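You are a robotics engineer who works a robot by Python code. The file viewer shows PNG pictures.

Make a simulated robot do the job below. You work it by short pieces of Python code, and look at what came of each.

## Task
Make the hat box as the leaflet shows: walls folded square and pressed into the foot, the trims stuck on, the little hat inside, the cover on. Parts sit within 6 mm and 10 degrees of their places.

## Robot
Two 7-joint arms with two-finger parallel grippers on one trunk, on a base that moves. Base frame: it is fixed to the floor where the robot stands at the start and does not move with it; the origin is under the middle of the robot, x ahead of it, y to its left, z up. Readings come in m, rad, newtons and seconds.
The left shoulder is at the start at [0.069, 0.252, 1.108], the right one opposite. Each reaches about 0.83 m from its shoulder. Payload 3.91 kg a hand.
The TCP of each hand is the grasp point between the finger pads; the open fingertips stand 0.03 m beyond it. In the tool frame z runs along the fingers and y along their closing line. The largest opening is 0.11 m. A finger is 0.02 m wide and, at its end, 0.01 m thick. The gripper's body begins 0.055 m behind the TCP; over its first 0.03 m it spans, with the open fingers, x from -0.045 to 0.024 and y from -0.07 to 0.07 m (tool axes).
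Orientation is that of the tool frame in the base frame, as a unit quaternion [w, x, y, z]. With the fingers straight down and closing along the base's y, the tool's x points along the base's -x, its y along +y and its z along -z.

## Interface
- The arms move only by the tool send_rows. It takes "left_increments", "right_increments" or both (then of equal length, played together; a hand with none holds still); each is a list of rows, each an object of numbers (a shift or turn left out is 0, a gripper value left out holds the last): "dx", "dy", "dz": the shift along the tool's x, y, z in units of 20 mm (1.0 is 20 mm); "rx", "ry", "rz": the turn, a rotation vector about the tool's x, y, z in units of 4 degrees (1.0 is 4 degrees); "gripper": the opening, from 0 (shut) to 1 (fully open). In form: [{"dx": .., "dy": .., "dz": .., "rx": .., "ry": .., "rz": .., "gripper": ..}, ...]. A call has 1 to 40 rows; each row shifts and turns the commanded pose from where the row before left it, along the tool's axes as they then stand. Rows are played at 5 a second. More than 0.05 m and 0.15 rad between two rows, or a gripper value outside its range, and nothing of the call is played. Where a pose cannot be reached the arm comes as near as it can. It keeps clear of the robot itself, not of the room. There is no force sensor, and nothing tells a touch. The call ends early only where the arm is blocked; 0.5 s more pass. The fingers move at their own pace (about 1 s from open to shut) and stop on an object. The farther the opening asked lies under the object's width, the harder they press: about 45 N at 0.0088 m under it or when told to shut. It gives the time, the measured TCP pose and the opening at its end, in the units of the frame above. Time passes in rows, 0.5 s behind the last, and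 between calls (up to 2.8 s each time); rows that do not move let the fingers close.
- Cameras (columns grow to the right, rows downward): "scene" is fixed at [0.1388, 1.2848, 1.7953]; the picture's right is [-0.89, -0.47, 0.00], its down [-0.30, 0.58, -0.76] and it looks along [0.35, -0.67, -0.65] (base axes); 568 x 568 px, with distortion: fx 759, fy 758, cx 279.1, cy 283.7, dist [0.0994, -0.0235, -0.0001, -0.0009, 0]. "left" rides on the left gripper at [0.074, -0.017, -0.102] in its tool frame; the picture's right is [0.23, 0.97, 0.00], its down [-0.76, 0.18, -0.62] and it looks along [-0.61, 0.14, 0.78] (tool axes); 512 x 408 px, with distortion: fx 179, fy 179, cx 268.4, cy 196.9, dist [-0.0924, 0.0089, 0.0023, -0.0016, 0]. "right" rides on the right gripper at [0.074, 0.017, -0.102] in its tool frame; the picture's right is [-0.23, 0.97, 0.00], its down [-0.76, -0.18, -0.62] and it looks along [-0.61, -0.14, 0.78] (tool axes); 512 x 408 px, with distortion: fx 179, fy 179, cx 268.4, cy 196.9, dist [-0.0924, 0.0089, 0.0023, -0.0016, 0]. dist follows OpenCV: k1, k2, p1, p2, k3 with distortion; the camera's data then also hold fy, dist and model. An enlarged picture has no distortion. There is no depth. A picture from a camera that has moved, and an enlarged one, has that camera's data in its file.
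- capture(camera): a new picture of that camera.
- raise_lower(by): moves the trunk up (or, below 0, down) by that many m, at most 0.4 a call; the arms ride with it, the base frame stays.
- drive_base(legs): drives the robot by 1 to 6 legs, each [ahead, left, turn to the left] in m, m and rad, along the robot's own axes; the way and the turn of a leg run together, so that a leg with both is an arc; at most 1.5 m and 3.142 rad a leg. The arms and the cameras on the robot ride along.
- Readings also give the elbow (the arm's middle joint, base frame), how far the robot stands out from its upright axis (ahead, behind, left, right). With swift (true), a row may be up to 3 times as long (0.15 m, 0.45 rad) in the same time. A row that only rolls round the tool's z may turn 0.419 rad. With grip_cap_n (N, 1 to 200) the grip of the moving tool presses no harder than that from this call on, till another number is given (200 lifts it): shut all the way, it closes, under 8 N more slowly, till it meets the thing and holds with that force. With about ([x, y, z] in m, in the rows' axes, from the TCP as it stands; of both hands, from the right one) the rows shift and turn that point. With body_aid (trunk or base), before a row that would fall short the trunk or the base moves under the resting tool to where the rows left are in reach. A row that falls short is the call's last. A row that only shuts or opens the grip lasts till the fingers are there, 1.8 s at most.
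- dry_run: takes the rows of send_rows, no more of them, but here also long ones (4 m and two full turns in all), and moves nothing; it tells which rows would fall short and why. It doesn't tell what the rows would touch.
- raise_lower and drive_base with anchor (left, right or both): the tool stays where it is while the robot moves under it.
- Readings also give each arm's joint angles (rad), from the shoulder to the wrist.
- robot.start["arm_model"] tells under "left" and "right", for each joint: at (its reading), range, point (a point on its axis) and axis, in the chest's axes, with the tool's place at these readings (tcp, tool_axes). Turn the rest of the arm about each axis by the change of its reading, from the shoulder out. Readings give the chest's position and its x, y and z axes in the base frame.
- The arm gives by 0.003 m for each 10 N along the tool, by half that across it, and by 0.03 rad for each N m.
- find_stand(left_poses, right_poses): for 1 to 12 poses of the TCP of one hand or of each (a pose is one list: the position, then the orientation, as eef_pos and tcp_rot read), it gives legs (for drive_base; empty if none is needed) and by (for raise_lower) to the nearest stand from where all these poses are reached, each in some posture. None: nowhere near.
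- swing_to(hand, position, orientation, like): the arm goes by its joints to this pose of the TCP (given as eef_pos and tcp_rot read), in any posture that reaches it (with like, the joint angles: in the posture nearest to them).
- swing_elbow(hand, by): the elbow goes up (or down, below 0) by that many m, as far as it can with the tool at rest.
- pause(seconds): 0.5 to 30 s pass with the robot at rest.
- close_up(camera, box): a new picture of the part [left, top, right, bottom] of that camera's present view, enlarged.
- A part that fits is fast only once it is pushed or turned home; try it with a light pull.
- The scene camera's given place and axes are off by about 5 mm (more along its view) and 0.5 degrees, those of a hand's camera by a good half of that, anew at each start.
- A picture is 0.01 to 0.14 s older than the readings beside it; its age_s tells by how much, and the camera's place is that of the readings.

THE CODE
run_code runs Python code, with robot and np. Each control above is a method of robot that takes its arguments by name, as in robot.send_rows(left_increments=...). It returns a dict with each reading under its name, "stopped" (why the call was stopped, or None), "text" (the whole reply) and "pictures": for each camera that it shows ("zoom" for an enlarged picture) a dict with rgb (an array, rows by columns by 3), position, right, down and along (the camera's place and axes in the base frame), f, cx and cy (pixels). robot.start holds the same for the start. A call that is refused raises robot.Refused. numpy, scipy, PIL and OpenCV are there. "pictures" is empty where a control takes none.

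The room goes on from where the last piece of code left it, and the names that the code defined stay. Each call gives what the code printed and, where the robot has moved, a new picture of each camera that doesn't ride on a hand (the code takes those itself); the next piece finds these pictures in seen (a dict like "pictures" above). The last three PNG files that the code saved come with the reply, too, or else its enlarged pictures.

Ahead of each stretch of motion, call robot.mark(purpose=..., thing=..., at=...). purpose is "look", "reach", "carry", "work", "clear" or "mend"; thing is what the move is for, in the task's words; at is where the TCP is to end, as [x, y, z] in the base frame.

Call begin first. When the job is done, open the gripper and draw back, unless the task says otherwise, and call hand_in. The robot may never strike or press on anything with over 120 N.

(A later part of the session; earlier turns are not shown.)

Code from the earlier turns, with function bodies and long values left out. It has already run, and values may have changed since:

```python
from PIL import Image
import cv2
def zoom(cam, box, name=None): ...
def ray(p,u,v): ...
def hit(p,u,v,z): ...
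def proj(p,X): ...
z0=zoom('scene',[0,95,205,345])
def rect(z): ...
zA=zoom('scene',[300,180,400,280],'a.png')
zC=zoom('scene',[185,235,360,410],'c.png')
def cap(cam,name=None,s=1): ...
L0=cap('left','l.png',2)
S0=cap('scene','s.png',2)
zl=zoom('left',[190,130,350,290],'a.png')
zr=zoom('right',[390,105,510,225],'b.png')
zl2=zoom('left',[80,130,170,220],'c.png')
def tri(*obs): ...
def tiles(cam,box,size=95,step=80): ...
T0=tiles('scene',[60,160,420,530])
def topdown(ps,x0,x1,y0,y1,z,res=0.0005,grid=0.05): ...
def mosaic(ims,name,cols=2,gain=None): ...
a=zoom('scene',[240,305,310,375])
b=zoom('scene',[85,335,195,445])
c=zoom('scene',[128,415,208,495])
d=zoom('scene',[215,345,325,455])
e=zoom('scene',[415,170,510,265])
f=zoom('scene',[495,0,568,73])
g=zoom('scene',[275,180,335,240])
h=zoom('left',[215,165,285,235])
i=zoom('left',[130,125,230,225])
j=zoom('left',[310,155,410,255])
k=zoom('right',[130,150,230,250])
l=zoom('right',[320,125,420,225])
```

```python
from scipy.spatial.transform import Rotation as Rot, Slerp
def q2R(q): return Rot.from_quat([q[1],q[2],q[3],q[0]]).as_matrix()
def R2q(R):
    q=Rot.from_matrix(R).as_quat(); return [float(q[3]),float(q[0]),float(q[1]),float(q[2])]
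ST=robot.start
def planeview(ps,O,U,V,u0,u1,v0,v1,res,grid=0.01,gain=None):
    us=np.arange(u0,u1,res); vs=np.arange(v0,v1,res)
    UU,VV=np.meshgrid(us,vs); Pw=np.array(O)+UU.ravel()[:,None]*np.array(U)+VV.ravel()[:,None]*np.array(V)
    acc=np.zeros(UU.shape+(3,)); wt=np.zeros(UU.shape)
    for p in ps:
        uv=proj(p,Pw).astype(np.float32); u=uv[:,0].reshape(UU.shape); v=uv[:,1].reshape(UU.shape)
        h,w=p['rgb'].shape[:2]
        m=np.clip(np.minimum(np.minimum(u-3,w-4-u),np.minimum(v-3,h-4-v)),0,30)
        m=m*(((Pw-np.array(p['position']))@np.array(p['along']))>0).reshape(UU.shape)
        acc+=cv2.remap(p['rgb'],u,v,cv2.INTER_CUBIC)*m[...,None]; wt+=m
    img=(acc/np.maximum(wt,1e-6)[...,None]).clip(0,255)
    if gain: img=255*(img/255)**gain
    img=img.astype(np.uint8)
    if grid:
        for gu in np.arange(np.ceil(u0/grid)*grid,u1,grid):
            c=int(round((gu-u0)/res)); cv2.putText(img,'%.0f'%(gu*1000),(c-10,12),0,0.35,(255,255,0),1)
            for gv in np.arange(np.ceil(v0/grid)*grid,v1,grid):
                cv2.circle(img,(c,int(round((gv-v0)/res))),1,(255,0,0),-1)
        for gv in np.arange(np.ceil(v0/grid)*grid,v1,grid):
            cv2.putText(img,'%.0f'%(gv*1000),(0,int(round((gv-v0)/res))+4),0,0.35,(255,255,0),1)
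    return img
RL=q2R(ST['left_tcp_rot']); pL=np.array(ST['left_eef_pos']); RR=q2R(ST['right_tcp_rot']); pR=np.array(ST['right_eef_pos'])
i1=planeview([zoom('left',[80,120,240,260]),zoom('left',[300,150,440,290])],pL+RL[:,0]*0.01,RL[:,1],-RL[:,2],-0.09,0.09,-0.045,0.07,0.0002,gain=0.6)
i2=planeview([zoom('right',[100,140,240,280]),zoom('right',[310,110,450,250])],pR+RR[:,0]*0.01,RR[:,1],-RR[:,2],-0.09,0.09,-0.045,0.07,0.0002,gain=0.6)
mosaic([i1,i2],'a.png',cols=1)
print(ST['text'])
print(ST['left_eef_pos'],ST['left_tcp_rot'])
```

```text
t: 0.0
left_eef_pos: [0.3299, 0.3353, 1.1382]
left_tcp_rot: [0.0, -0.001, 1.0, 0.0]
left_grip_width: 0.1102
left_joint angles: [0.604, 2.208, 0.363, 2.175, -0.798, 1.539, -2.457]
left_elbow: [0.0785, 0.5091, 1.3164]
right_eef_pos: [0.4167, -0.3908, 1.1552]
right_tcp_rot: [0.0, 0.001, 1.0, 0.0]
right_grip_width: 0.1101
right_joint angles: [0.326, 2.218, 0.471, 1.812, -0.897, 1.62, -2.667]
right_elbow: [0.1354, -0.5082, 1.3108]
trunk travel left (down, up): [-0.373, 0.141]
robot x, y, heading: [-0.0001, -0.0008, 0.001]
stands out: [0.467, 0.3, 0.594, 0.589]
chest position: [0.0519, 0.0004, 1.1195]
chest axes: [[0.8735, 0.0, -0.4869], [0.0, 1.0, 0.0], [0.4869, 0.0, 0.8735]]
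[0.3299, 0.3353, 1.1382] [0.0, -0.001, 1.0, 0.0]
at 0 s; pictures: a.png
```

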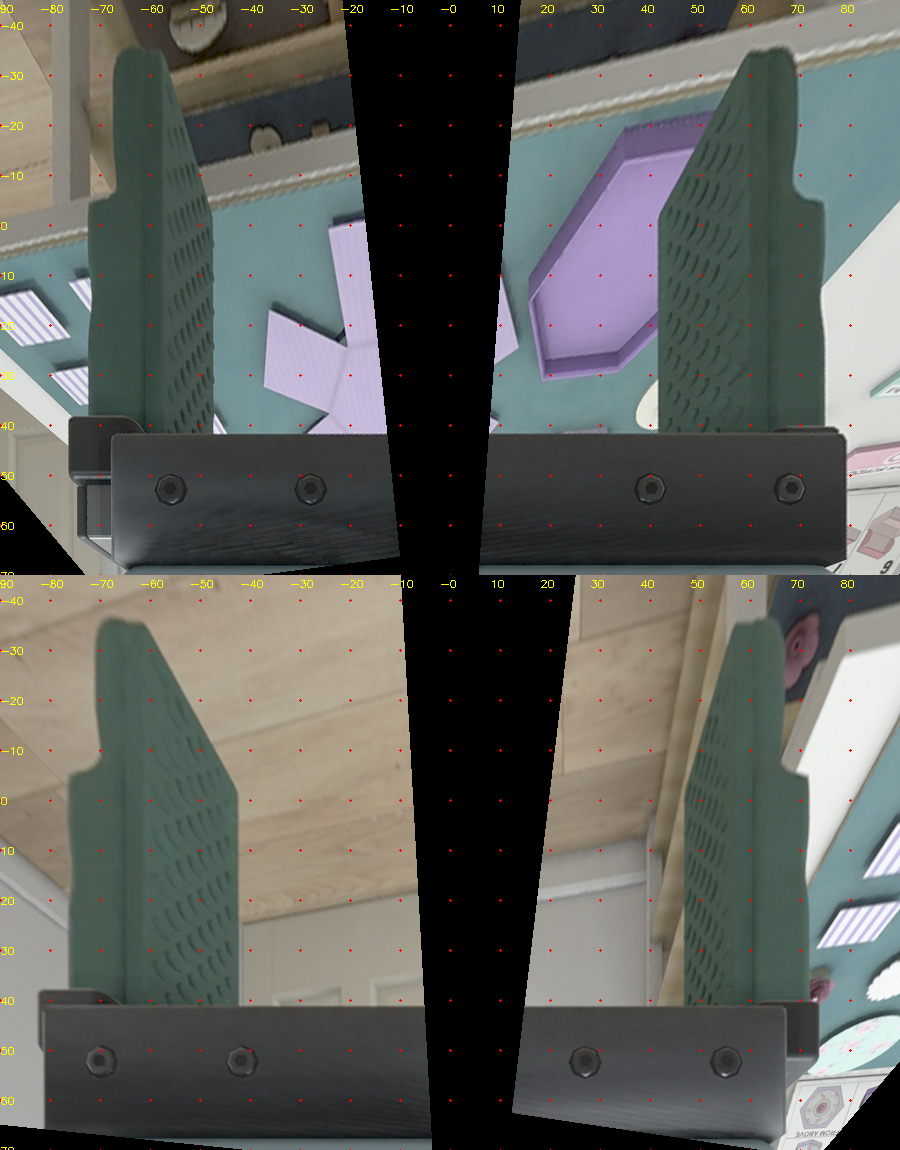

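```python
from scipy.optimize import least_squares
AM=robot.start['arm_model']
def rod(a,t):
    K=np.array([[0,-a[2],a[1]],[a[2],0,-a[0]],[-a[1],a[0],0]]); return np.eye(3)+np.sin(t)*K+(1-np.cos(t))*K@K
MD={}
for h in ('left','right'):
    m=AM[h]; ax=np.array(m['axis']); ax/=np.linalg.norm(ax,axis=1)[:,None]
    MD[h]=dict(at=np.array(m['at']),rng=np.array(m['range']),pt=np.array(m['point']),ax=ax,tcp=np.array(m['tcp']),Rt=Rot.from_matrix(np.array(m['tool_axes']).T).as_matrix())
def fk(h,q,chest):
    m=MD[h]; Rc,pc=chest; R=Rc.copy(); p=pc.copy(); pts=[];axs=[]
    for i in range(7):
        pts.append(R@m['pt'][i]+p); axs.append(R@m['ax'][i])
        Ri=rod(m['ax'][i],q[i]-m['at'][i]); p=p+R@(m['pt'][i]-Ri@m['pt'][i]); R=R@Ri
    return R@m['tcp']+p,R@m['Rt'],np.array(pts),np.array(axs)
def chest_of(s): return np.array(s['chest axes']).T,np.array(s['chest position'])
for h in MD:
    p,R,pts,axs=fk(h,np.array(ST[h+'_joint angles']),chest_of(ST)); print(p,R2q(R)); print(pts); print(np.linalg.norm(np.diff(np.vstack([pts,p]),axis=0),axis=1))
def ik(h,p,R,chest,q0,iters=60,margin=0.05,wn=0.02):
    m=MD[h]; q=np.array(q0,float); lo=m['rng'][:,0]+margin; hi=m['rng'][:,1]-margin; mid=(lo+hi)/2
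    for it in range(iters):
        pp,RR_,pts,axs=fk(h,q,chest)
        e=np.r_[p-pp,0.2*Rot.from_matrix(R@RR_.T).as_rotvec()]
        if np.linalg.norm(e)<2e-5 and it>3: break
        J=np.vstack([np.cross(axs,pp-pts).T,0.2*axs.T])
        free=np.ones(7)
        for _ in range(3):
            Jf=J*free; Ji=Jf.T@np.linalg.inv(Jf@Jf.T+1e-4*np.eye(6))
            g=-wn*((q-mid)/((hi-lo)/2))**5*free*(it<iters-15)
            dq=Ji@e+(np.eye(7)-Ji@Jf)@g
            bad=((q+dq>hi)&(dq>0)&(q>=hi-1e-6))|((q+dq<lo)&(dq<0)&(q<=lo+1e-6))
            if not bad.any(): break
            free[bad]=0
        s=np.abs(dq).max()
        if s>0.3: dq*=0.3/s
        q=np.clip(q+dq,lo,hi)
    pp,RR_,pts,axs=fk(h,q,chest)
    return q,np.linalg.norm(p-pp),np.linalg.norm(Rot.from_matrix(R@RR_.T).as_rotvec()),pts
# shelf edge
for z in (1.2,1.3,1.4,1.5,1.6):
    print(z,hit(S0,0,62,z),hit(S0,90,0,z))
# leaflet corners
for z in (0.8,):
    print('leaf bottom',hit(z0,251,558,z),hit(z0,477,285,z))
print(robot.dry_run(left_increments=[{'dz':0.5}])['text'])
```

```text
[0.3305 0.3361 1.1401] [0.0016856817976376932, -0.0009503594634972553, 0.9999981235786936, 9.01823657750207e-05]
[[0.0694 0.1824 1.1098]
 [0.0694 0.2524 1.1098]
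 [0.0637 0.3327 1.1689]
 [0.0776 0.5136 1.318 ]
 [0.1678 0.4678 1.3361]
 [0.3299 0.3361 1.33  ]
 [0.33   0.3362 1.2751]]
[0.07   0.0999 0.2348 0.1028 0.2089 0.0549 0.135 ]
[ 0.4165 -0.3899  1.156 ] [-0.0013455404155963686, 6.20306563795837e-05, 0.9999990898319874, 7.75137698472633e-05]
[[ 0.0694 -0.1816  1.1098]
 [ 0.0694 -0.2516  1.1098]
 [ 0.0803 -0.3312  1.1689]
 [ 0.134  -0.5089  1.313 ]
 [ 0.2313 -0.4853  1.3363]
 [ 0.417  -0.39    1.3461]
 [ 0.4168 -0.3899  1.291 ]]
[0.07   0.0998 0.2349 0.1028 0.2089 0.0551 0.135 ]
1.2 [1.181 0.365 1.2  ] [1.2279 0.0528 1.2   ]
1.3 [1.0059 0.5195 1.3   ] [1.045  0.2598 1.3   ]
1.4 [0.8309 0.674  1.4   ] [0.862  0.4667 1.4   ]
1.5 [0.6558 0.8285 1.5   ] [0.6791 0.6737 1.5   ]
1.6 [0.4807 0.983  1.6   ] [0.4961 0.8806 1.6   ]
leaf bottom [0.8942 0.5534 0.8   ] [0.9332 0.1483 0.8   ]
every row is in reach
at 0 s; pictures: scene
```

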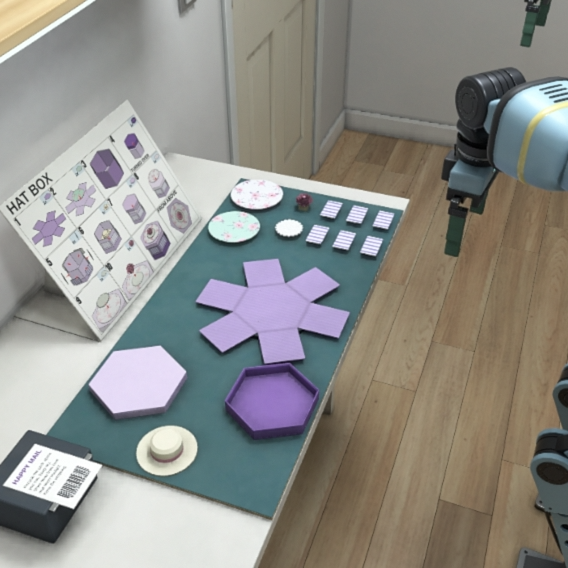

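```python
for z in (0.05,0.15): print('base front',hit(L0,245,20,z),hit(L0,200,12,z))
PSI=np.radians(7.4); U=np.array([np.cos(PSI),np.sin(PSI),0]); V=np.array([-np.sin(PSI),np.cos(PSI),0]); Z=np.array([0,0,1.])
C0=np.array([0.650,0.340,0])
def T(u,v,z): return C0+u*U+v*V+z*Z
def Rz(a): return rod(Z,a)
def hd(deg): return Rz(np.radians(deg))@U
def down(xdeg,tilt=0,tdeg=None):
    # tool pointing down with its x axis at heading xdeg (table frame); then leaned so that z points toward heading tdeg by tilt degrees
    x=hd(xdeg); z=-Z; R=np.stack([x,np.cross(z,x),z],1)
    if tilt: R=rod(np.cross(-Z,hd(tdeg)),np.radians(tilt))@R
    return R
def chest_at(u0,v0,dz=0):
    Rc,pc=chest_of(ST); return Rz(PSI)@Rc, T(u0,v0,0)+Rz(PSI)@(pc-np.array([0,-0.0008,0]))+dz*Z
def best(h,p,R,ch,n=8,seed=0):
    rs=np.random.RandomState(seed); m=MD[h]; out=[]
    for k in range(n):
        q0=m['at'].copy()+rs.randn(7)*0.4*(k>0); q0[6]=rs.uniform(-2.8,2.8)
        q,e,er,pts=ik(h,p,R,ch,q0); mg=np.min(np.minimum(q-m['rng'][:,0],m['rng'][:,1]-q))
        out.append((round(e+0.2*er,3),-mg,q,pts))
    out.sort(key=lambda t:(t[0],t[1])); return out[0]
tests=[('right','green',T(0.14,-0.2145,0.843),down(180)),('right','green0',T(0.14,-0.2145,0.843),down(0)),('right','white',T(0.13,-0.348,0.843),down(0)),
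('right','centre',T(-0.03,0,0.843),down(180)),('right','centre0',T(-0.03,0,0.843),down(0)),
('left','hold60',T(0.01,0.02,0.846),down(60)),('left','hold120',T(0.01,0.02,0.846),down(120)),('left','hold0',T(0.01,0.02,0.846),down(0)),('left','hold240',T(0.01,0.02,0.846),down(240)),
('right','fold',T(0,0,0.83)+hd(-120)*0.16,down(150,40,60)),('right','foldb',T(0,0,0.83)+hd(-120)*0.16,down(-30,40,60)),('right','fold2',T(0,0,0.9)+hd(-120)*0.07,down(-30,40,60)),
('right','panel',T(0,0,0.875)+hd(-120)*0.092,down(60,75,60)),('right','panel150',T(0,0,0.875)+hd(-150)*0.092,down(30,75,30)),('right','pick',T(-0.13,-0.25,0.843),down(0,15,180)),
('right','foot',T(-0.083,0.16,0.89),down(0)),('left','foot',T(-0.083,0.28,0.89),down(0)),('left','cover',T(0.145,0.33,0.835),down(0)),('right','cover',T(0.145,0.17,0.835),down(0,25,60)),('left','hat',T(0.04,0.36,0.84),down(90))]
for u0,v0 in ((-0.51,0.0),):
    ch=chest_at(u0,v0)
    for h,nm,p,R in tests:
        e,mg,q,pts=best(h,p,R,ch); print(h,nm,e,round(-mg,2),q.round(2),'elbow z',pts[3][2].round(2))
print(robot.find_stand(right_poses=[list(p)+R2q(R) for h,nm,p,R in tests if h=='right' and nm in('green','white','fold','panel','pick','foot')],left_poses=[list(p)+R2q(R) for h,nm,p,R in tests if h=='left' and nm in ('hold60','foot','cover','hat')])['text'])
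```

```text
base front [0.0921 0.162  0.05  ] [ 0.1009 -0.0663  0.05  ]
base front [0.1059 0.1752 0.15  ] [ 0.1139 -0.0339  0.15  ]
right green 0.058 0.05 [-1.1   2.52  1.41  1.34 -1.57  1.25 -2.42] elbow z 1.09
right green0 0.058 0.05 [-1.1   2.52  1.41  1.34 -1.57  1.25  0.72] elbow z 1.09
right white 0.0 0.05 [-0.97  2.52  1.09  1.05 -1.28  1.25  0.36] elbow z 1.12
right centre 0.142 0.05 [-1.1   2.52  1.39  2.   -1.72  1.08 -1.75] elbow z 1.09
right centre0 0.142 0.05 [-1.1   2.52  1.39  2.   -1.72  1.08  1.39] elbow z 1.09
left hold60 0.138 0.05 [-1.1   2.52  1.41  1.9  -1.7   1.09  2.34] elbow z 1.09
left hold120 0.0 0.05 [ 1.85  0.23 -1.48  1.48 -1.79  1.58 -2.95] elbow z 1.04
left hold0 0.138 0.05 [-1.1   2.52  1.41  1.9  -1.7   1.09  1.29] elbow z 1.09
left hold240 0.138 0.05 [-1.1   2.52  1.41  1.9   1.44 -1.09  2.34] elbow z 1.09
right fold 0.0 0.25 [-0.89  2.23  0.87  2.26 -2.36  0.46 -0.85] elbow z 1.13
right foldb 0.0 0.25 [-0.9   2.22  0.88  2.26 -2.36  0.46  2.28] elbow z 1.13
right fold2 0.0 0.06 [-0.71  2.51  0.94  2.14 -2.07  0.46  2.33] elbow z 1.19
right panel 0.0 0.35 [ 0.72  0.65 -0.55  2.16 -2.03  0.64 -0.39] elbow z 0.85
right panel150 0.006 0.05 [ 0.14 -0.35 -0.25  2.37 -2.81  0.93 -0.72] elbow z 0.81
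right pick 0.0 0.22 [-0.61  2.35  0.72  2.11 -1.27  1.1   1.03] elbow z 1.2
right foot 0.339 0.05 [-1.1   2.52  1.59  2.02 -1.74  1.19  1.82] elbow z 1.1
left foot 0.0 0.26 [-0.37  2.3   0.61  2.14 -1.38  1.01  1.03] elbow z 1.24
left cover 0.013 0.05 [-1.1   2.52  1.35  1.04 -1.48  1.32  0.41] elbow z 1.09
right cover 0.316 0.05 [-1.1   2.52  1.35  1.86 -2.08  0.52  1.55] elbow z 1.09
left hat 0.0 0.2 [-0.66  2.37  0.68  1.55 -1.22  1.    2.11] elbow z 1.19
legs: [[0.3, 0.3, 0.0], [0.0, 0.0, 0.262]]
by: 0.1
at 0 s; pictures: scene
```

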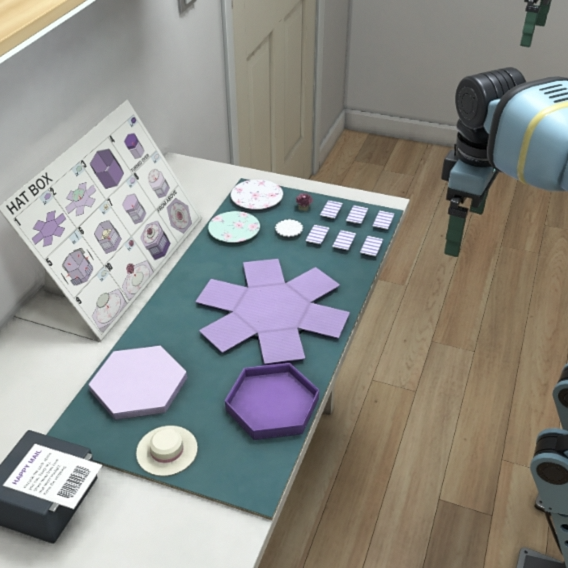

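```python
QN=np.array([1.6,0.7,-1.2,1.5,-1.3,1.2,0.0])
def bestN(h,p,R,ch,n=5,seed=0):
    rs=np.random.RandomState(seed); m=MD[h]; out=[]
    for k in range(n):
        q0=QN+rs.randn(7)*0.3*(k>0); q0[6]=(0,-2,2,0,0,1,-1)[k%7]
        q,e,er,pts=ik(h,p,R,ch,q0); mg=np.min(np.minimum(q-m['rng'][:,0],m['rng'][:,1]-q))
        out.append((round(e+0.2*er,3),k>2,-mg,q,pts))
    out.sort(key=lambda t:(t[0],t[1],t[2])); o=out[0]; return o[0],o[2],o[3],o[4]
for u0,v0,dz in ((-0.49,0.0,0),):
    ch=chest_at(u0,v0,dz)
    for h,nm,p,R in tests:
        e,mg,q,pts=bestN(h,p,R,ch); el=pts[3]-C0; print(h,nm,e,round(-mg,2),q.round(2),'elbow',np.array([el@U,el@V,el[2]]).round(2))
```

```text
right green 0.0 0.48 [ 1.87  0.49 -1.44  1.17 -1.75  1.53 -2.47] elbow [-0.12 -0.38  1.05]
right green0 0.0 0.58 [ 1.98  0.49 -1.64  1.17 -1.61  1.43  0.68] elbow [-0.12 -0.38  1.08]
right white 0.0 0.56 [ 1.94  0.74 -1.56  1.19 -1.63  1.45  0.45] elbow [-0.16 -0.45  1.07]
right centre 0.0 0.48 [ 1.9   0.24 -1.59  1.69 -1.75  1.53 -1.69] elbow [-0.1  -0.3   1.05]
right centre0 0.0 0.44 [ 1.87  0.24 -1.55  1.69 -1.78  1.57  1.45] elbow [-0.1  -0.3   1.04]
left hold60 0.0 0.43 [ 1.86  0.26 -1.51  1.57 -1.78  1.58  2.35] elbow [-0.1   0.31  1.04]
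left hold120 0.0 0.11 [ 1.84  0.26 -1.48  1.57 -1.8   1.6  -2.89] elbow [-0.1   0.31  1.03]
left hold0 0.0 0.46 [ 1.89  0.26 -1.55  1.57 -1.75  1.54  1.31] elbow [-0.1   0.31  1.05]
left hold240 0.0 0.53 [ 1.96  0.26 -1.64  1.57 -1.69  1.48 -0.77] elbow [-0.09  0.31  1.07]
right fold 0.0 0.19 [ 1.47  1.06 -1.38  2.32 -2.2   0.84 -1.3 ] elbow [-0.26 -0.53  1.01]
right foldb 0.0 0.19 [ 1.39  1.05 -1.29  2.32 -2.19  0.87  1.81] elbow [-0.27 -0.52  0.99]
right fold2 0.0 0.3 [ 1.57  0.75 -1.22  2.21 -2.1   1.11  1.92] elbow [-0.19 -0.46  0.99]
right panel 0.0 0.29 [ 1.86  0.96 -2.    2.22 -0.8  -0.34 -1.16] elbow [-0.22 -0.51  1.05]
right panel150 0.0 0.09 [ 1.57  0.68 -1.87  2.42 -0.47 -1.29 -1.56] elbow [-0.18 -0.44  0.97]
right pick 0.0 0.33 [ 1.8   1.02 -1.53  2.18 -1.56  1.6   1.16] elbow [-0.23 -0.52  1.06]
right foot 0.0 0.18 [ 1.96 -0.22 -1.54  1.38 -1.69  1.6   1.6 ] elbow [-0.1  -0.15  1.07]
left foot 0.0 0.3 [ 1.84  1.11 -1.39  2.22 -1.68  1.6   1.09] elbow [-0.25  0.54  1.07]
left cover 0.0 0.58 [ 1.94  0.66 -1.59  1.1  -1.62  1.43  0.44] elbow [-0.14  0.43  1.07]
right cover 0.005 0.05 [ 1.88 -0.35 -1.57  0.48 -1.61  1.    0.8 ] elbow [-0.12 -0.11  1.05]
left hat 0.0 0.5 [ 1.77  1.   -1.38  1.65 -1.74  1.51  2.2 ] elbow [-0.22  0.52  1.05]
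at 0 s; pictures: none, as the robot has not moved
```

```python
S={}
def upd(r):
    for k,v in r.items():
        if k not in('pictures',): S[k]=v
    if r.get('stopped'): print('STOPPED:',r['stopped'])
    return r
upd(ST)
def pose(h): return np.array(S[h+'_eef_pos'],float),q2R(S[h+'_tcp_rot'])
def tf(p): d=np.array(p)-C0; return np.stack([d@U,d@V,d[...,2]],-1)
robot.mark(purpose='reach',thing='green liner disc',at=[float(x) for x in T(0.14,-0.2145,0.843)])
r=upd(robot.drive_base(legs=[[0.171,0.267,0.128]])); print(r['text'])
L1=cap('left','l.png',2); R1=cap('right','r.png',2)
```

```text
t: 3.0
left_eef_pos: [0.43, 0.6542, 1.1389]
left_tcp_rot: [0.001, -0.071, 0.998, 0.0]
left_grip_width: 0.1102
left_joint angles: [0.604, 2.208, 0.363, 2.175, -0.798, 1.539, -2.457]
left_elbow: [0.1556, 0.7967, 1.317]
right_eef_pos: [0.6162, -0.0534, 1.1561]
right_tcp_rot: [0.0, -0.07, 0.998, 0.0]
right_grip_width: 0.1101
right_joint angles: [0.326, 2.218, 0.471, 1.812, -0.897, 1.62, -2.667]
right_elbow: [0.3518, -0.2111, 1.3101]
trunk travel left (down, up): [-0.373, 0.141]
robot x, y, heading: [0.1489, 0.2733, 0.143]
stands out: [0.466, 0.3, 0.594, 0.59]
chest position: [0.2011, 0.2833, 1.1185]
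chest axes: [[0.8651, 0.1219, -0.4866], [-0.1391, 0.9903, 0.0007], [0.4819, 0.0671, 0.8736]]
at 3 s; pictures: scene, l.png, r.png
```

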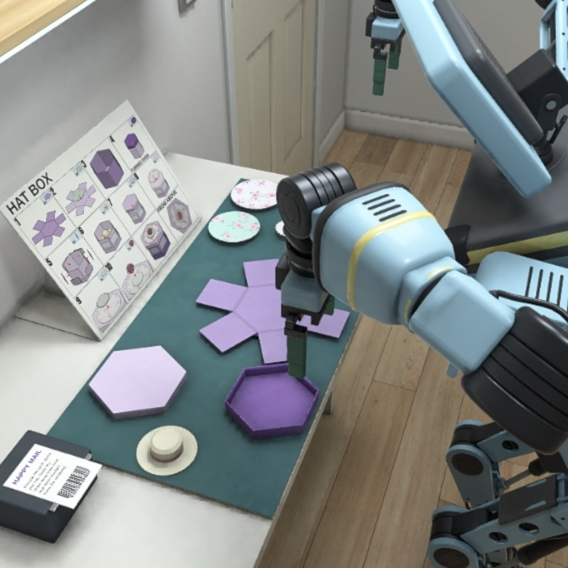

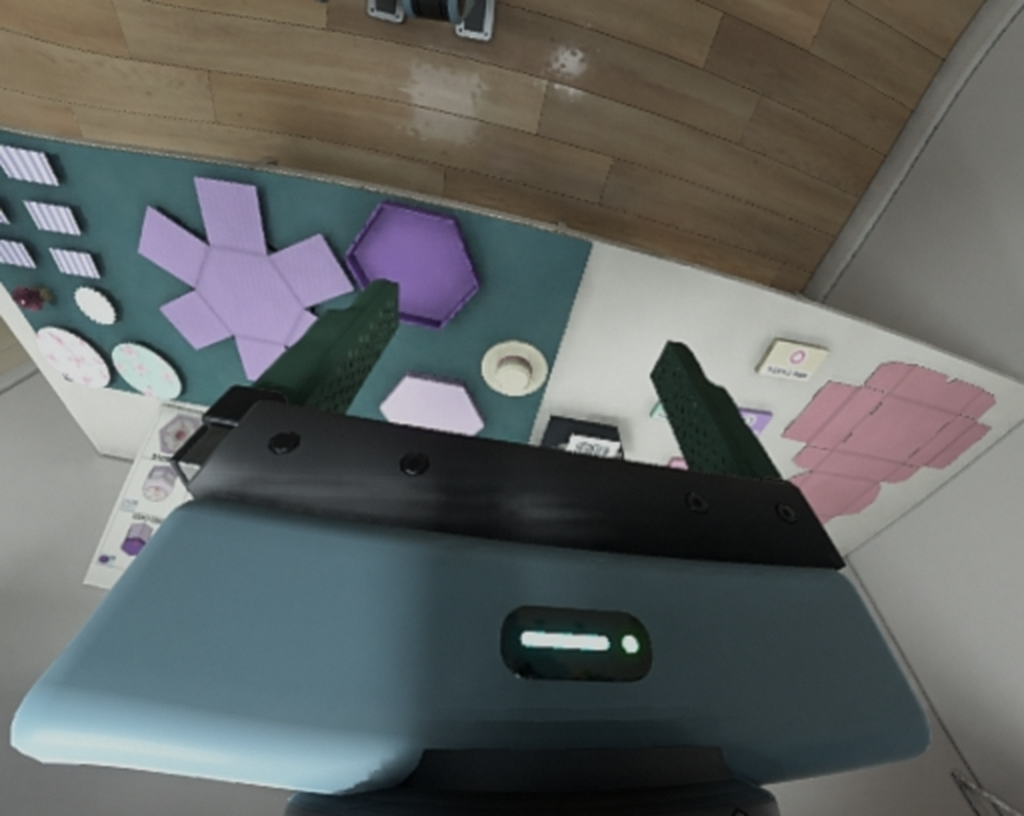

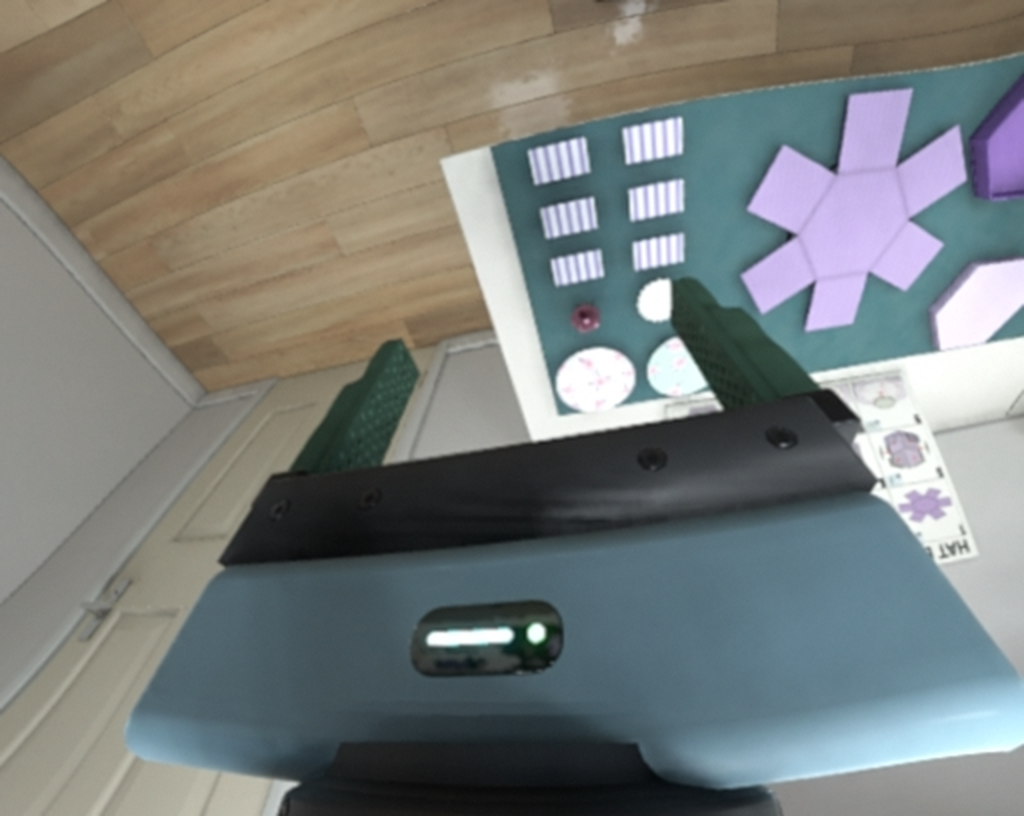

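```python
def zoom_at(cam,full,P,pad=8,minw=86,maxw=400):
    uv=proj(full,P); u0,v0=uv.min(0)-pad; u1,v1=uv.max(0)+pad
    Wd,Hd=(568,568) if cam=='scene' else (512,408)
    w=max(u1-u0,(v1-v0)*Wd/Hd,minw); w=min(w,maxw); h=w*Hd/Wd
    cu=np.clip((u0+u1)/2,w/2,Wd-w/2); cv=np.clip((v0+v1)/2,h/2,Hd-h/2)
    return zoom(cam,[cu-w/2,cv-h/2,cu+w/2,cv+h/2])
def htiles(cam,box,w=130,h=104,ov=22):
    out=[]
    for x in np.linspace(box[0],max(box[0],box[2]-w),max(1,int(np.ceil((box[2]-box[0]-ov)/(w-ov))))):
        for y in np.linspace(box[1],max(box[1],box[3]-h),max(1,int(np.ceil((box[3]-box[1]-ov)/(h-ov))))):
            x_=min(x,512-w); y_=min(y,408-h); out.append(zoom(cam,[x_,y_,x_+w,y_+h]))
    return out
VIEWS=[dict(cam='scene',R=np.eye(3),pics=[zA,zC]+T0),
       dict(cam='left',R=RL,pics=[zl,zl2,h]),dict(cam='right',R=RR,pics=[zr,l])]
VIEWS[1]['pics']=[p for p in VIEWS[1]['pics'] if isinstance(p,dict)]
VIEWS[2]['pics']=[p for p in VIEWS[2]['pics'] if isinstance(p,dict)]
VIEWS.append(dict(cam='left',R=pose('left')[1],pics=htiles('left',[0,60,290,230])))
VIEWS.append(dict(cam='right',R=pose('right')[1],pics=htiles('right',[240,30,512,215])))
CAL={'scene':np.zeros(6),'left':np.zeros(6),'right':np.zeros(6)}
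def corr(p,Rt,c):
    dR=Rt@Rot.from_rotvec(c[3:]).as_matrix()@Rt.T; q=dict(p)
    q['position']=np.array(p['position'])+Rt@c[:3]
    for k in('right','down','along'): q[k]=dR@np.array(p[k])
    return q
# edge model
def rect_edges(c,yaw,hu,hv,z,sides=(0,1,2,3)):
    a=np.array([np.cos(yaw),np.sin(yaw),0]); b=np.array([-np.sin(yaw),np.cos(yaw),0]); c=np.array([c[0],c[1],z])
    cs=[c+a*hu-b*hv,c+a*hu+b*hv,c-a*hu+b*hv,c-a*hu-b*hv]; ns=[a,b,-a,-b]
    return [(cs[i],cs[(i+1)%4],ns[i]) for i in sides]
PAN0=[(-0.0105,-0.2505),(-0.070,-0.2505),(-0.1295,-0.2505),(-0.0105,-0.35),(-0.070,-0.35),(-0.1295,-0.35)]
x0m=np.r_[0.650,0.341,PSI,0.818,0.1435,0.0365,0.818,0.017,0.030,PSI,np.array([T(u,v,0)[:2] for u,v in PAN0]).ravel()]
def model(x):
    E=[]
    for k in range(6):
        yaw=x[2]+k*np.pi/3; c=x[:2]+(x[4]-0.036)*np.array([np.cos(yaw),np.sin(yaw)])
        E+=rect_edges(c,yaw,0.036,x[5],x[3],(0,1,3))
    for k in range(6): E+=rect_edges(x[10+2*k:12+2*k],x[9],x[7],x[8],x[6])
    return E
def samp(img,uv):
    return cv2.remap(img,uv[...,0].astype(np.float32),uv[...,1].astype(np.float32),cv2.INTER_LINEAR)
def find_edges(p,E,rng,n=7,TH=0.0015):
    img=p['rgb'].astype(np.float32); F=img[...,0]  # red channel: parts bright, mat dark
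    H_,W_=F.shape; out=[]
    for ei,(a,b,nr) in enumerate(E):
        if np.dot(np.array(p['position'])-a,nr)>0.05*np.linalg.norm(np.array(p['position'])-a): vis=True
        else: vis=False
        for t in np.linspace(0.15,0.85,n):
            X=a+(b-a)*t
            if np.dot(X-p['position'],p['along'])<0.02: continue
            s=np.linspace(-rng,rng,81); uv=proj(p,X+s[:,None]*nr)
            if uv.min()<3 or uv[:,0].max()>W_-4 or uv[:,1].max()>H_-4: continue
            f=samp(F,uv[None])[0]; hi=np.median(f[:8]); lo=np.median(f[-8:])
            if hi<105 or lo>0.6*hi or lo>125: continue
            g=-np.gradient(cv2.GaussianBlur(f[None],(0,0),1.2)[0]); k=int(np.argmax(g[4:-4]))+4
            if g[k]<1.5: continue
            j=np.arange(max(k-4,0),min(k+5,81)); w=np.clip(g[j]-0.4*g[k],0,None); kk=(j*w).sum()/w.sum()
            out.append((ei,vis,np.array([np.interp(kk,np.arange(81),uv[:,0]),np.interp(kk,np.arange(81),uv[:,1])])))
    return out
def rays(p,uv):
    d=((uv[:,0]-p['cx'])/p['f'])[:,None]*np.array(p['right'])+((uv[:,1]-p['cy'])/p['f'])[:,None]*np.array(p['down'])+np.array(p['along'])
    return d/np.linalg.norm(d,axis=1)[:,None]
def bundle(xm,VIEWS,rng,modelf=model):
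    E=modelf(xm); OB=[]
    for vw in VIEWS:
        vw.setdefault('d',np.zeros(6)); ei=[];D=[];vis=[]
        for p in vw['pics']:
            o=find_edges(corr(p,vw['R'],CAL[vw['cam']]+vw['d']),E,rng)
            if o: ei+=[k[0] for k in o]; vis+=[k[1] for k in o]; D.append(rays(p,np.array([k[2] for k in o])))
        OB.append((np.array(ei),np.array(vis),np.vstack(D),np.array(vw['pics'][0]['position'])))
    nm=len(xm); cams=['scene','left','right']
    def res(x,split=False):
        E=modelf(x[:nm]); A=np.array([e[0] for e in E]); B=np.array([e[1] for e in E]); out=[]
        for i,(vw,(ei,vis,D,o)) in enumerate(zip(VIEWS,OB)):
            k=cams.index(vw['cam']); c=x[nm+6*k:nm+6*k+6]+x[nm+19+6*i:nm+25+6*i]
            dR=vw['R']@Rot.from_rotvec(c[3:]).as_matrix()@vw['R'].T; oo=o+vw['R']@c[:3]; DD=D@dR.T
            a=A[ei]-np.outer(vis,Z)*x[nm+18]; n=np.cross(DD,B[ei]-A[ei]); n/=np.linalg.norm(n,axis=1)[:,None]
            out.append(((a-oo)*n).sum(1)/0.0003*np.sqrt(min(1,150/len(ei))))
        if split: return out
        pri=[x[nm:nm+6]/np.r_[[0.006]*3,[0.009]*3],x[nm+6:nm+12]/np.r_[[0.003]*3,[0.005]*3],x[nm+12:nm+18]/np.r_[[0.003]*3,[0.005]*3],[(x[nm+18]-0.0005)/0.001]]
        for i,vw in enumerate(VIEWS): pri.append(x[nm+19+6*i:nm+25+6*i]/(np.r_[[0.0003]*3,[0.001]*3] if vw['cam']!='scene' else 1e-5))
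        return np.concatenate(out+pri)
    x=np.concatenate([xm]+[CAL[c] for c in cams]+[[0.0005]]+[vw['d'] for vw in VIEWS])
    s=least_squares(res,x,loss='soft_l1',x_scale=1e-3,max_nfev=40); x=s.x
    for k,c in enumerate(cams): CAL[c]=x[nm+6*k:nm+6*k+6].copy()
    for i,vw in enumerate(VIEWS): vw['d']=x[nm+19+6*i:nm+25+6*i].copy()
    print('n/med mm',[(len(r),round(float(np.median(abs(r))*0.3/np.sqrt(min(1,150/len(r)))),2)) for r in res(x,True)],'side',x[nm+18].round(4))
    return x[:nm],np.sqrt(np.diag(np.linalg.inv(s.jac.T@s.jac)))
xm=x0m.copy()
for rng in (0.014,0.008,0.004,0.003):
    xm,sd=bundle(xm,VIEWS,rng)
print(xm); print(sd[:40]); print(CAL); print([v['d'] for v in VIEWS])
```

```text
n/med mm [(667, 0.07), (106, 0.07), (121, 0.07), (205, 0.07), (389, 0.05)] side 0.0004
n/med mm [(684, 0.09), (126, 0.08), (306, 0.11), (381, 0.07), (558, 0.06)] side 0.0004
n/med mm [(718, 0.09), (132, 0.12), (309, 0.14), (397, 0.1), (570, 0.09)] side 0.0003
n/med mm [(724, 0.09), (132, 0.14), (311, 0.16), (403, 0.12), (577, 0.11)] side 0.0003
[ 0.6594  0.3371  0.1292  0.8219  0.1445  0.0367  0.824   0.0171  0.03    0.13    0.6814  0.089   0.6223  0.0813  0.563   0.0737  0.6942 -0.0097
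  0.6351 -0.0174  0.5758 -0.025 ]
[0.0025 0.0028 0.0016 0.0022 0.0002 0.0001 0.0022 0.     0.0001 0.0024 0.0026 0.0029 0.0026 0.0029 0.0025 0.0028 0.0027 0.003  0.0026 0.003  0.0026
 0.0029 0.0025 0.0024 0.0025 0.0006 0.0007 0.0016 0.0022 0.0024 0.0021 0.0009 0.0012 0.0017 0.0025 0.003  0.0021 0.001  0.0011 0.0017]
{'scene': array([ 0.0001, -0.0026,  0.0039,  0.0002, -0.0066,  0.0012]), 'left': array([-0.0013, -0.0006,  0.0003, -0.0009, -0.0021,  0.0046]), 'right': array([ 0.0013,  0.0034,  0.0006,  0.0009, -0.0006,  0.002 ])}
[array([ 0., -0.,  0.,  0., -0.,  0.]), array([ 0.0001, -0.0001, -0.0001,  0.0003, -0.0007,  0.    ]), array([-0.0002,  0.0001, -0.    , -0.0004, -0.0004, -0.0001]), array([-0.0001,  0.0001,  0.0002, -0.0003,  0.0006,  0.0001]), array([ 0.0003, -0.0001,  0.    ,  0.0005,  0.0004,  0.0002])]
at 3 s; pictures: 093_zoom.png, 094_zoom.png, 095_zoom.png
```

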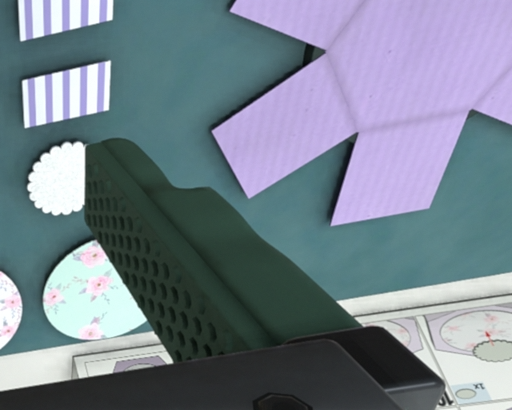

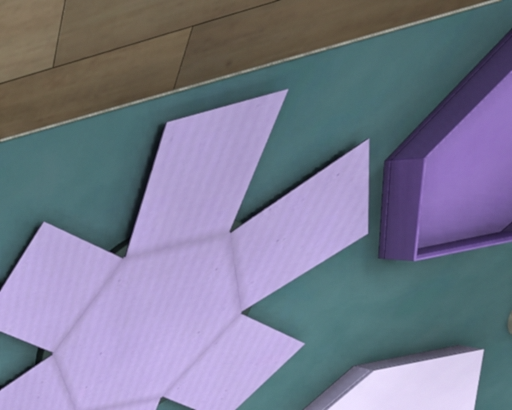

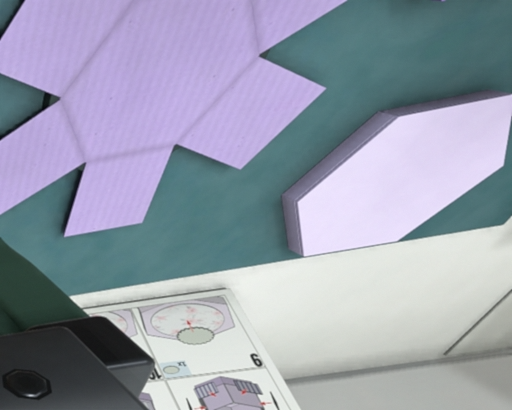

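```python
def SC(p): return corr(p,np.eye(3),CAL['scene'])
def HC(p,h): return corr(p,pose(h)[1],CAL[h])
def vp(i): return [corr(p,VIEWS[i]['R'],CAL[VIEWS[i]['cam']]+VIEWS[i]['d']) for p in VIEWS[i]['pics']]
C0=np.array([xm[0],xm[1],0]); PSI=xm[2]; U=np.array([np.cos(PSI),np.sin(PSI),0]); V=np.array([-np.sin(PSI),np.cos(PSI),0])
def circ_edges(c,r,z,n=24):
    E=[]
    for k in range(n):
        a=2*np.pi*k/n; nr=np.array([np.cos(a),np.sin(a),0]); t=np.array([-nr[1],nr[0],0]); P=np.array([c[0],c[1],z])+r*nr
        E.append((P-t*0.0005,P+t*0.0005,nr))
    return E
def fit_model(mf,x,picsets,rngs=(0.008,0.004,0.002),side=0.0004,n=1,fixed=()):
    x=np.array(x,float); fr=[i for i in range(len(x)) if i not in fixed]
    for rng in rngs:
        E=mf(x); ei=[];vis=[];D=[];O=[]
        for p in picsets:
            o=find_edges(p,E,rng,n=n)
            if o: ei+=[k[0] for k in o]; vis+=[k[1] for k in o]; D.append(rays(p,np.array([k[2] for k in o]))); O+=[p['position']]*len(o)
        ei=np.array(ei);vis=np.array(vis);D=np.vstack(D);O=np.array(O)
        def res(y):
            xx=x.copy(); xx[fr]=y; E=mf(xx); A=np.array([e[0] for e in E]); B=np.array([e[1] for e in E])
            nn=np.cross(D,B[ei]-A[ei]); nn/=np.linalg.norm(nn,axis=1)[:,None]
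            return ((A[ei]-np.outer(vis,Z)*side-O)*nn).sum(1)/0.0003
        s=least_squares(res,x[fr],loss='cauchy',x_scale=1e-3); x[fr]=s.x
    return x,len(ei),round(float(np.median(abs(s.fun))*0.3),2)
allp=sum([vp(i) for i in range(len(VIEWS))],[])
cm=lambda x:circ_edges(x[:2],x[3],x[2],48)
GR=fit_model(cm,[*T(0.169,-0.2145,0.824),0.056],allp); print('green',GR,tf(GR[0][:3]))
WH=fit_model(cm,[*T(0.169,-0.348,0.824),0.06],allp); print('white',WH,tf(WH[0][:3]))
DO=fit_model(cm,[*T(0.055,-0.25,0.825),0.03],allp); print('doily',DO,tf(DO[0][:3]))
GR=GR[0];WH=WH[0];DO=DO[0]
LE=np.array(Image.open('leaf_rect.png'))
g1=planeview(vp(0),GR[:3],-V,-U,-0.07,0.07,-0.07,0.07,0.00025,grid=0)
w1=planeview(vp(0),WH[:3],-V,-U,-0.07,0.07,-0.07,0.07,0.00025,grid=0)
l2=cv2.resize(LE[220:450,435:805],(740,760),interpolation=cv2.INTER_CUBIC)
l3=cv2.resize(LE[890:1215,1240:1575],(670,600),interpolation=cv2.INTER_CUBIC)
mosaic([g1,l2,w1,l3],'a.png')
```

```text
green (array([0.8549, 0.1465, 0.8239, 0.0559]), 222, 0.17) [ 0.1693 -0.2142  0.8239]
white (array([0.8721, 0.0133, 0.824 , 0.0599]), 135, 0.15) [ 0.1693 -0.3485  0.824 ]
doily (array([0.7458, 0.0972, 0.8248, 0.0295]), 264, 0.36) [ 0.0547 -0.249   0.8248]
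at 3 s; pictures: a.png
```

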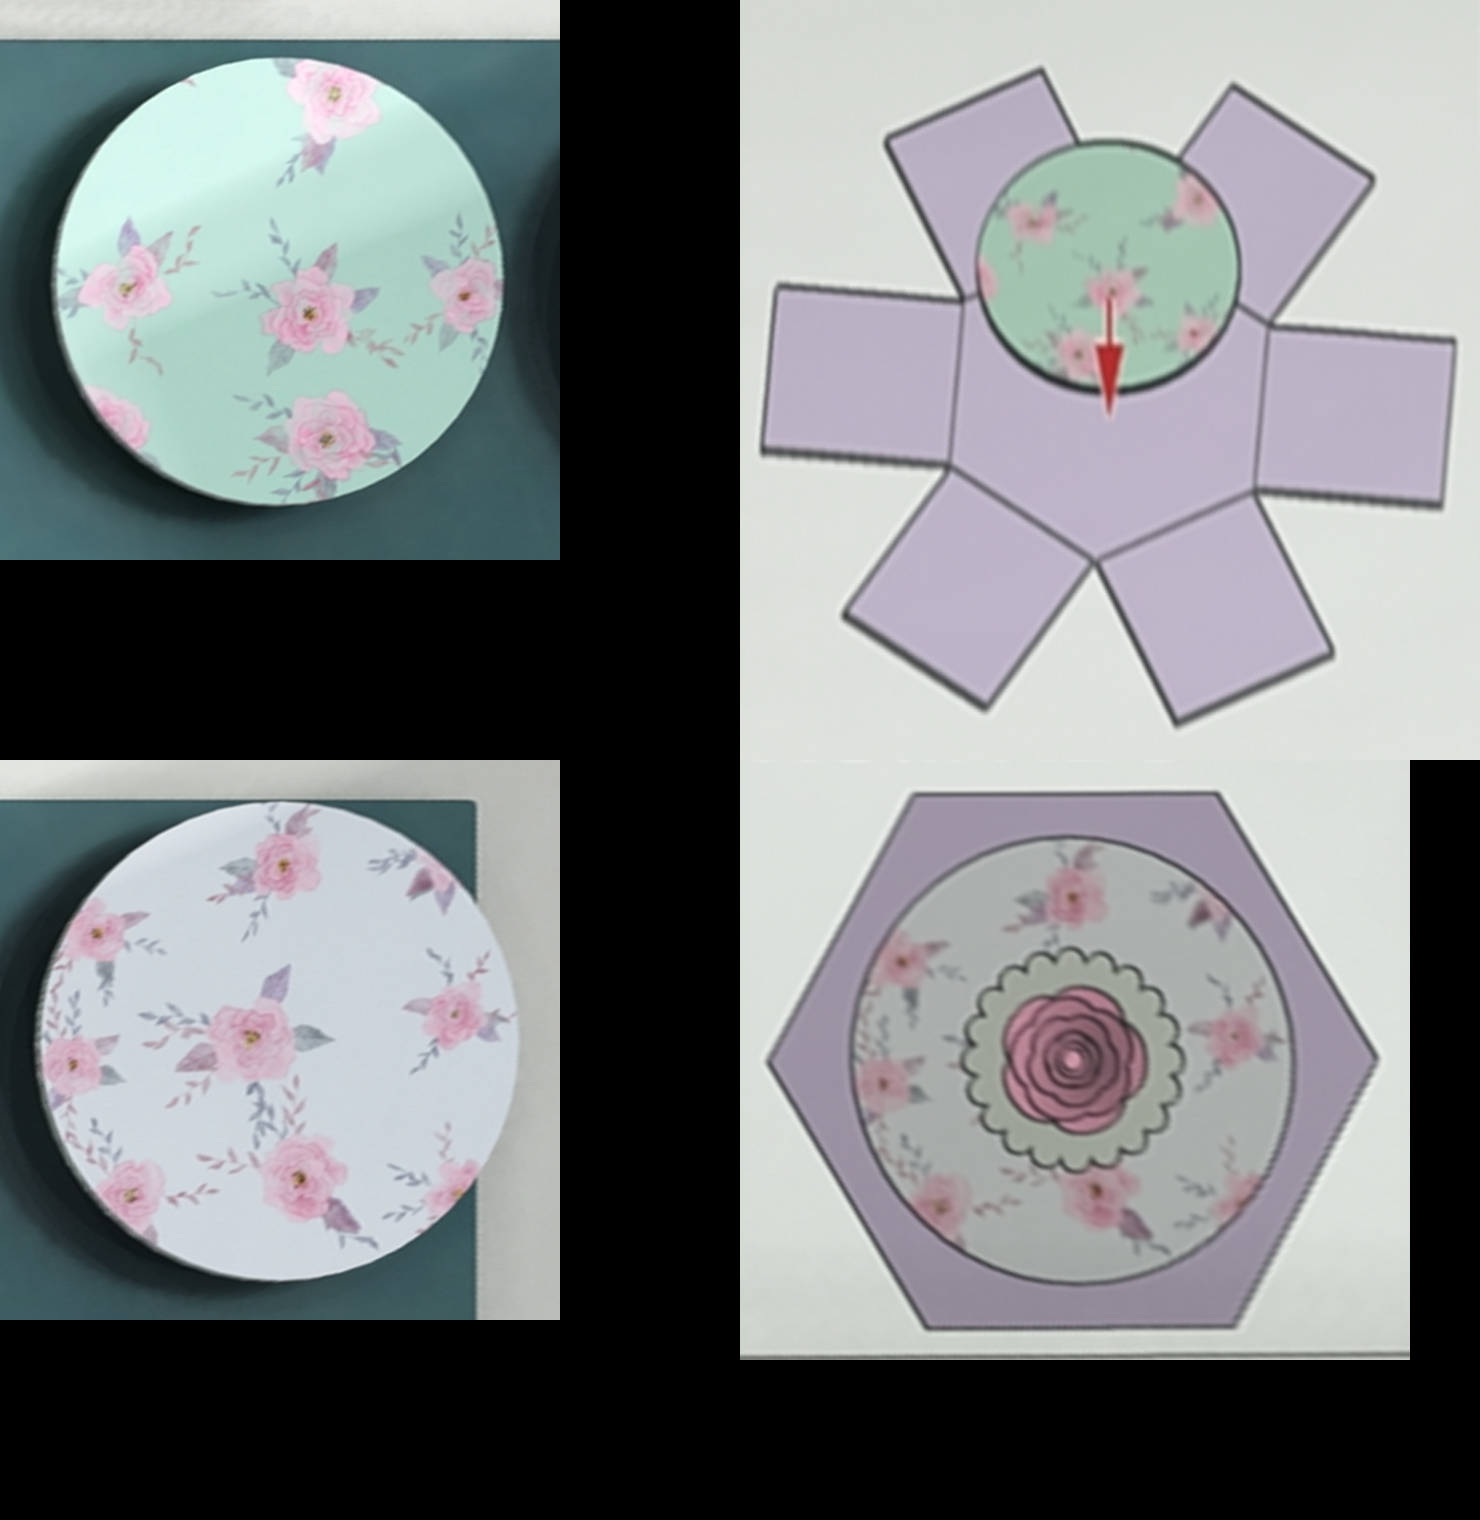

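```python
def Q(h): return np.array(S[h+'_joint angles'],float)
def swing_preview(h,q1):
    q0=Q(h); ch=chest_of(S)
    for s in np.linspace(0,1,9):
        p,R,pts,_=fk(h,q0+(q1-q0)*s,ch); print(round(s,2),'tcp',tf(p).round(3),'wrist',tf(pts[5]).round(2),'elbow',tf(pts[3]).round(2),'z',(R[:,2]).round(2))
pg=T(0.138,-0.2142,0.95)
e,mg,qg,pts=bestN('right',pg,down(0),chest_of(S)); print(e,mg,qg); swing_preview('right',qg)
# fingers as the scene camera sees them now
def tool_pts(h,P):
    p,R=pose(h); return p+np.array(P)@R.T
def finger_box(w,xa=-0.01,xb=0.01,zt=0.03,th=0.01):
    out=[]
    for s in(-1,1):
        y0=s*w/2;y1=s*(w/2+th)
        out+=[((xa,y0,zt),(xb,y0,zt)),((xa,y1,zt),(xb,y1,zt)),((xa,y0,zt),(xa,y1,zt)),((xb,y0,zt),(xb,y1,zt))]+[((x,y,zt),(x,y,0.005)) for x in(xa,xb) for y in(y0,y1)]
    return out
def draw(p,segs,col=(255,0,0),img=None):
    img=p['rgb'].copy() if img is None else img
    for a,b in segs:
        uv=proj(p,[a,b]); 
        if np.abs(uv).max()<5000: cv2.line(img,tuple(np.round(uv[0]*16).astype(int)),tuple(np.round(uv[1]*16).astype(int)),col,1,cv2.LINE_AA,4)
    return img
ims=[]; FV=[]
for hh in('left','right'):
    z=zoom_at('scene',SC(S0),tool_pts(hh,[[0,0.06,0.03],[0,-0.06,0.03],[0,0,-0.02]]),minw=90); FV.append((hh,pose(hh),z))
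    ims.append(draw(SC(z),[tool_pts(hh,s) for s in finger_box(0.11)]))
for (p_,R_),z in (((pL,RL),e if isinstance(e,dict) else None),((pR,RR),f)):
    if z is not None: ims.append(draw(SC(z),[p_+np.array(s)@R_.T for s in finger_box(0.11)]))
mosaic(ims,'a.png',gain=0.7)
```

```text
0.0 -0.4174151531873791 [ 2.16    0.4681 -1.6256  1.0719 -1.4993  1.5897  0.6129]
0.0 tcp [-0.093 -0.381  1.155] wrist [-0.09 -0.38  1.34] elbow [-0.37 -0.5   1.31] z [-0.  0. -1.]
0.12 tcp [-0.1   -0.473  1.132] wrist [-0.12 -0.5   1.32] elbow [-0.42 -0.55  1.25] z [ 0.07  0.17 -0.98]
0.25 tcp [-0.1   -0.526  1.074] wrist [-0.13 -0.58  1.25] elbow [-0.43 -0.57  1.18] z [ 0.1   0.32 -0.94]
0.38 tcp [-0.079 -0.531  1.001] wrist [-0.11 -0.62  1.17] elbow [-0.41 -0.58  1.11] z [ 0.08  0.46 -0.88]
0.5 tcp [-0.037 -0.491  0.937] wrist [-0.05 -0.59  1.1 ] elbow [-0.36 -0.57  1.06] z [ 0.01  0.54 -0.84]
0.62 tcp [ 0.013 -0.42   0.898] wrist [ 0.02 -0.53  1.06] elbow [-0.29 -0.54  1.03] z [-0.08  0.55 -0.83]
0.75 tcp [ 0.061 -0.339  0.888] wrist [ 0.08 -0.43  1.06] elbow [-0.22 -0.49  1.04] z [-0.15  0.45 -0.88]
0.88 tcp [ 0.102 -0.266  0.906] wrist [ 0.12 -0.32  1.09] elbow [-0.17 -0.43  1.07] z [-0.14  0.26 -0.96]
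1.0 tcp [ 0.138 -0.214  0.95 ] wrist [ 0.14 -0.21  1.14] elbow [-0.13 -0.37  1.13] z [ 0.  0. -1.]
at 3 s; pictures: a.png
```

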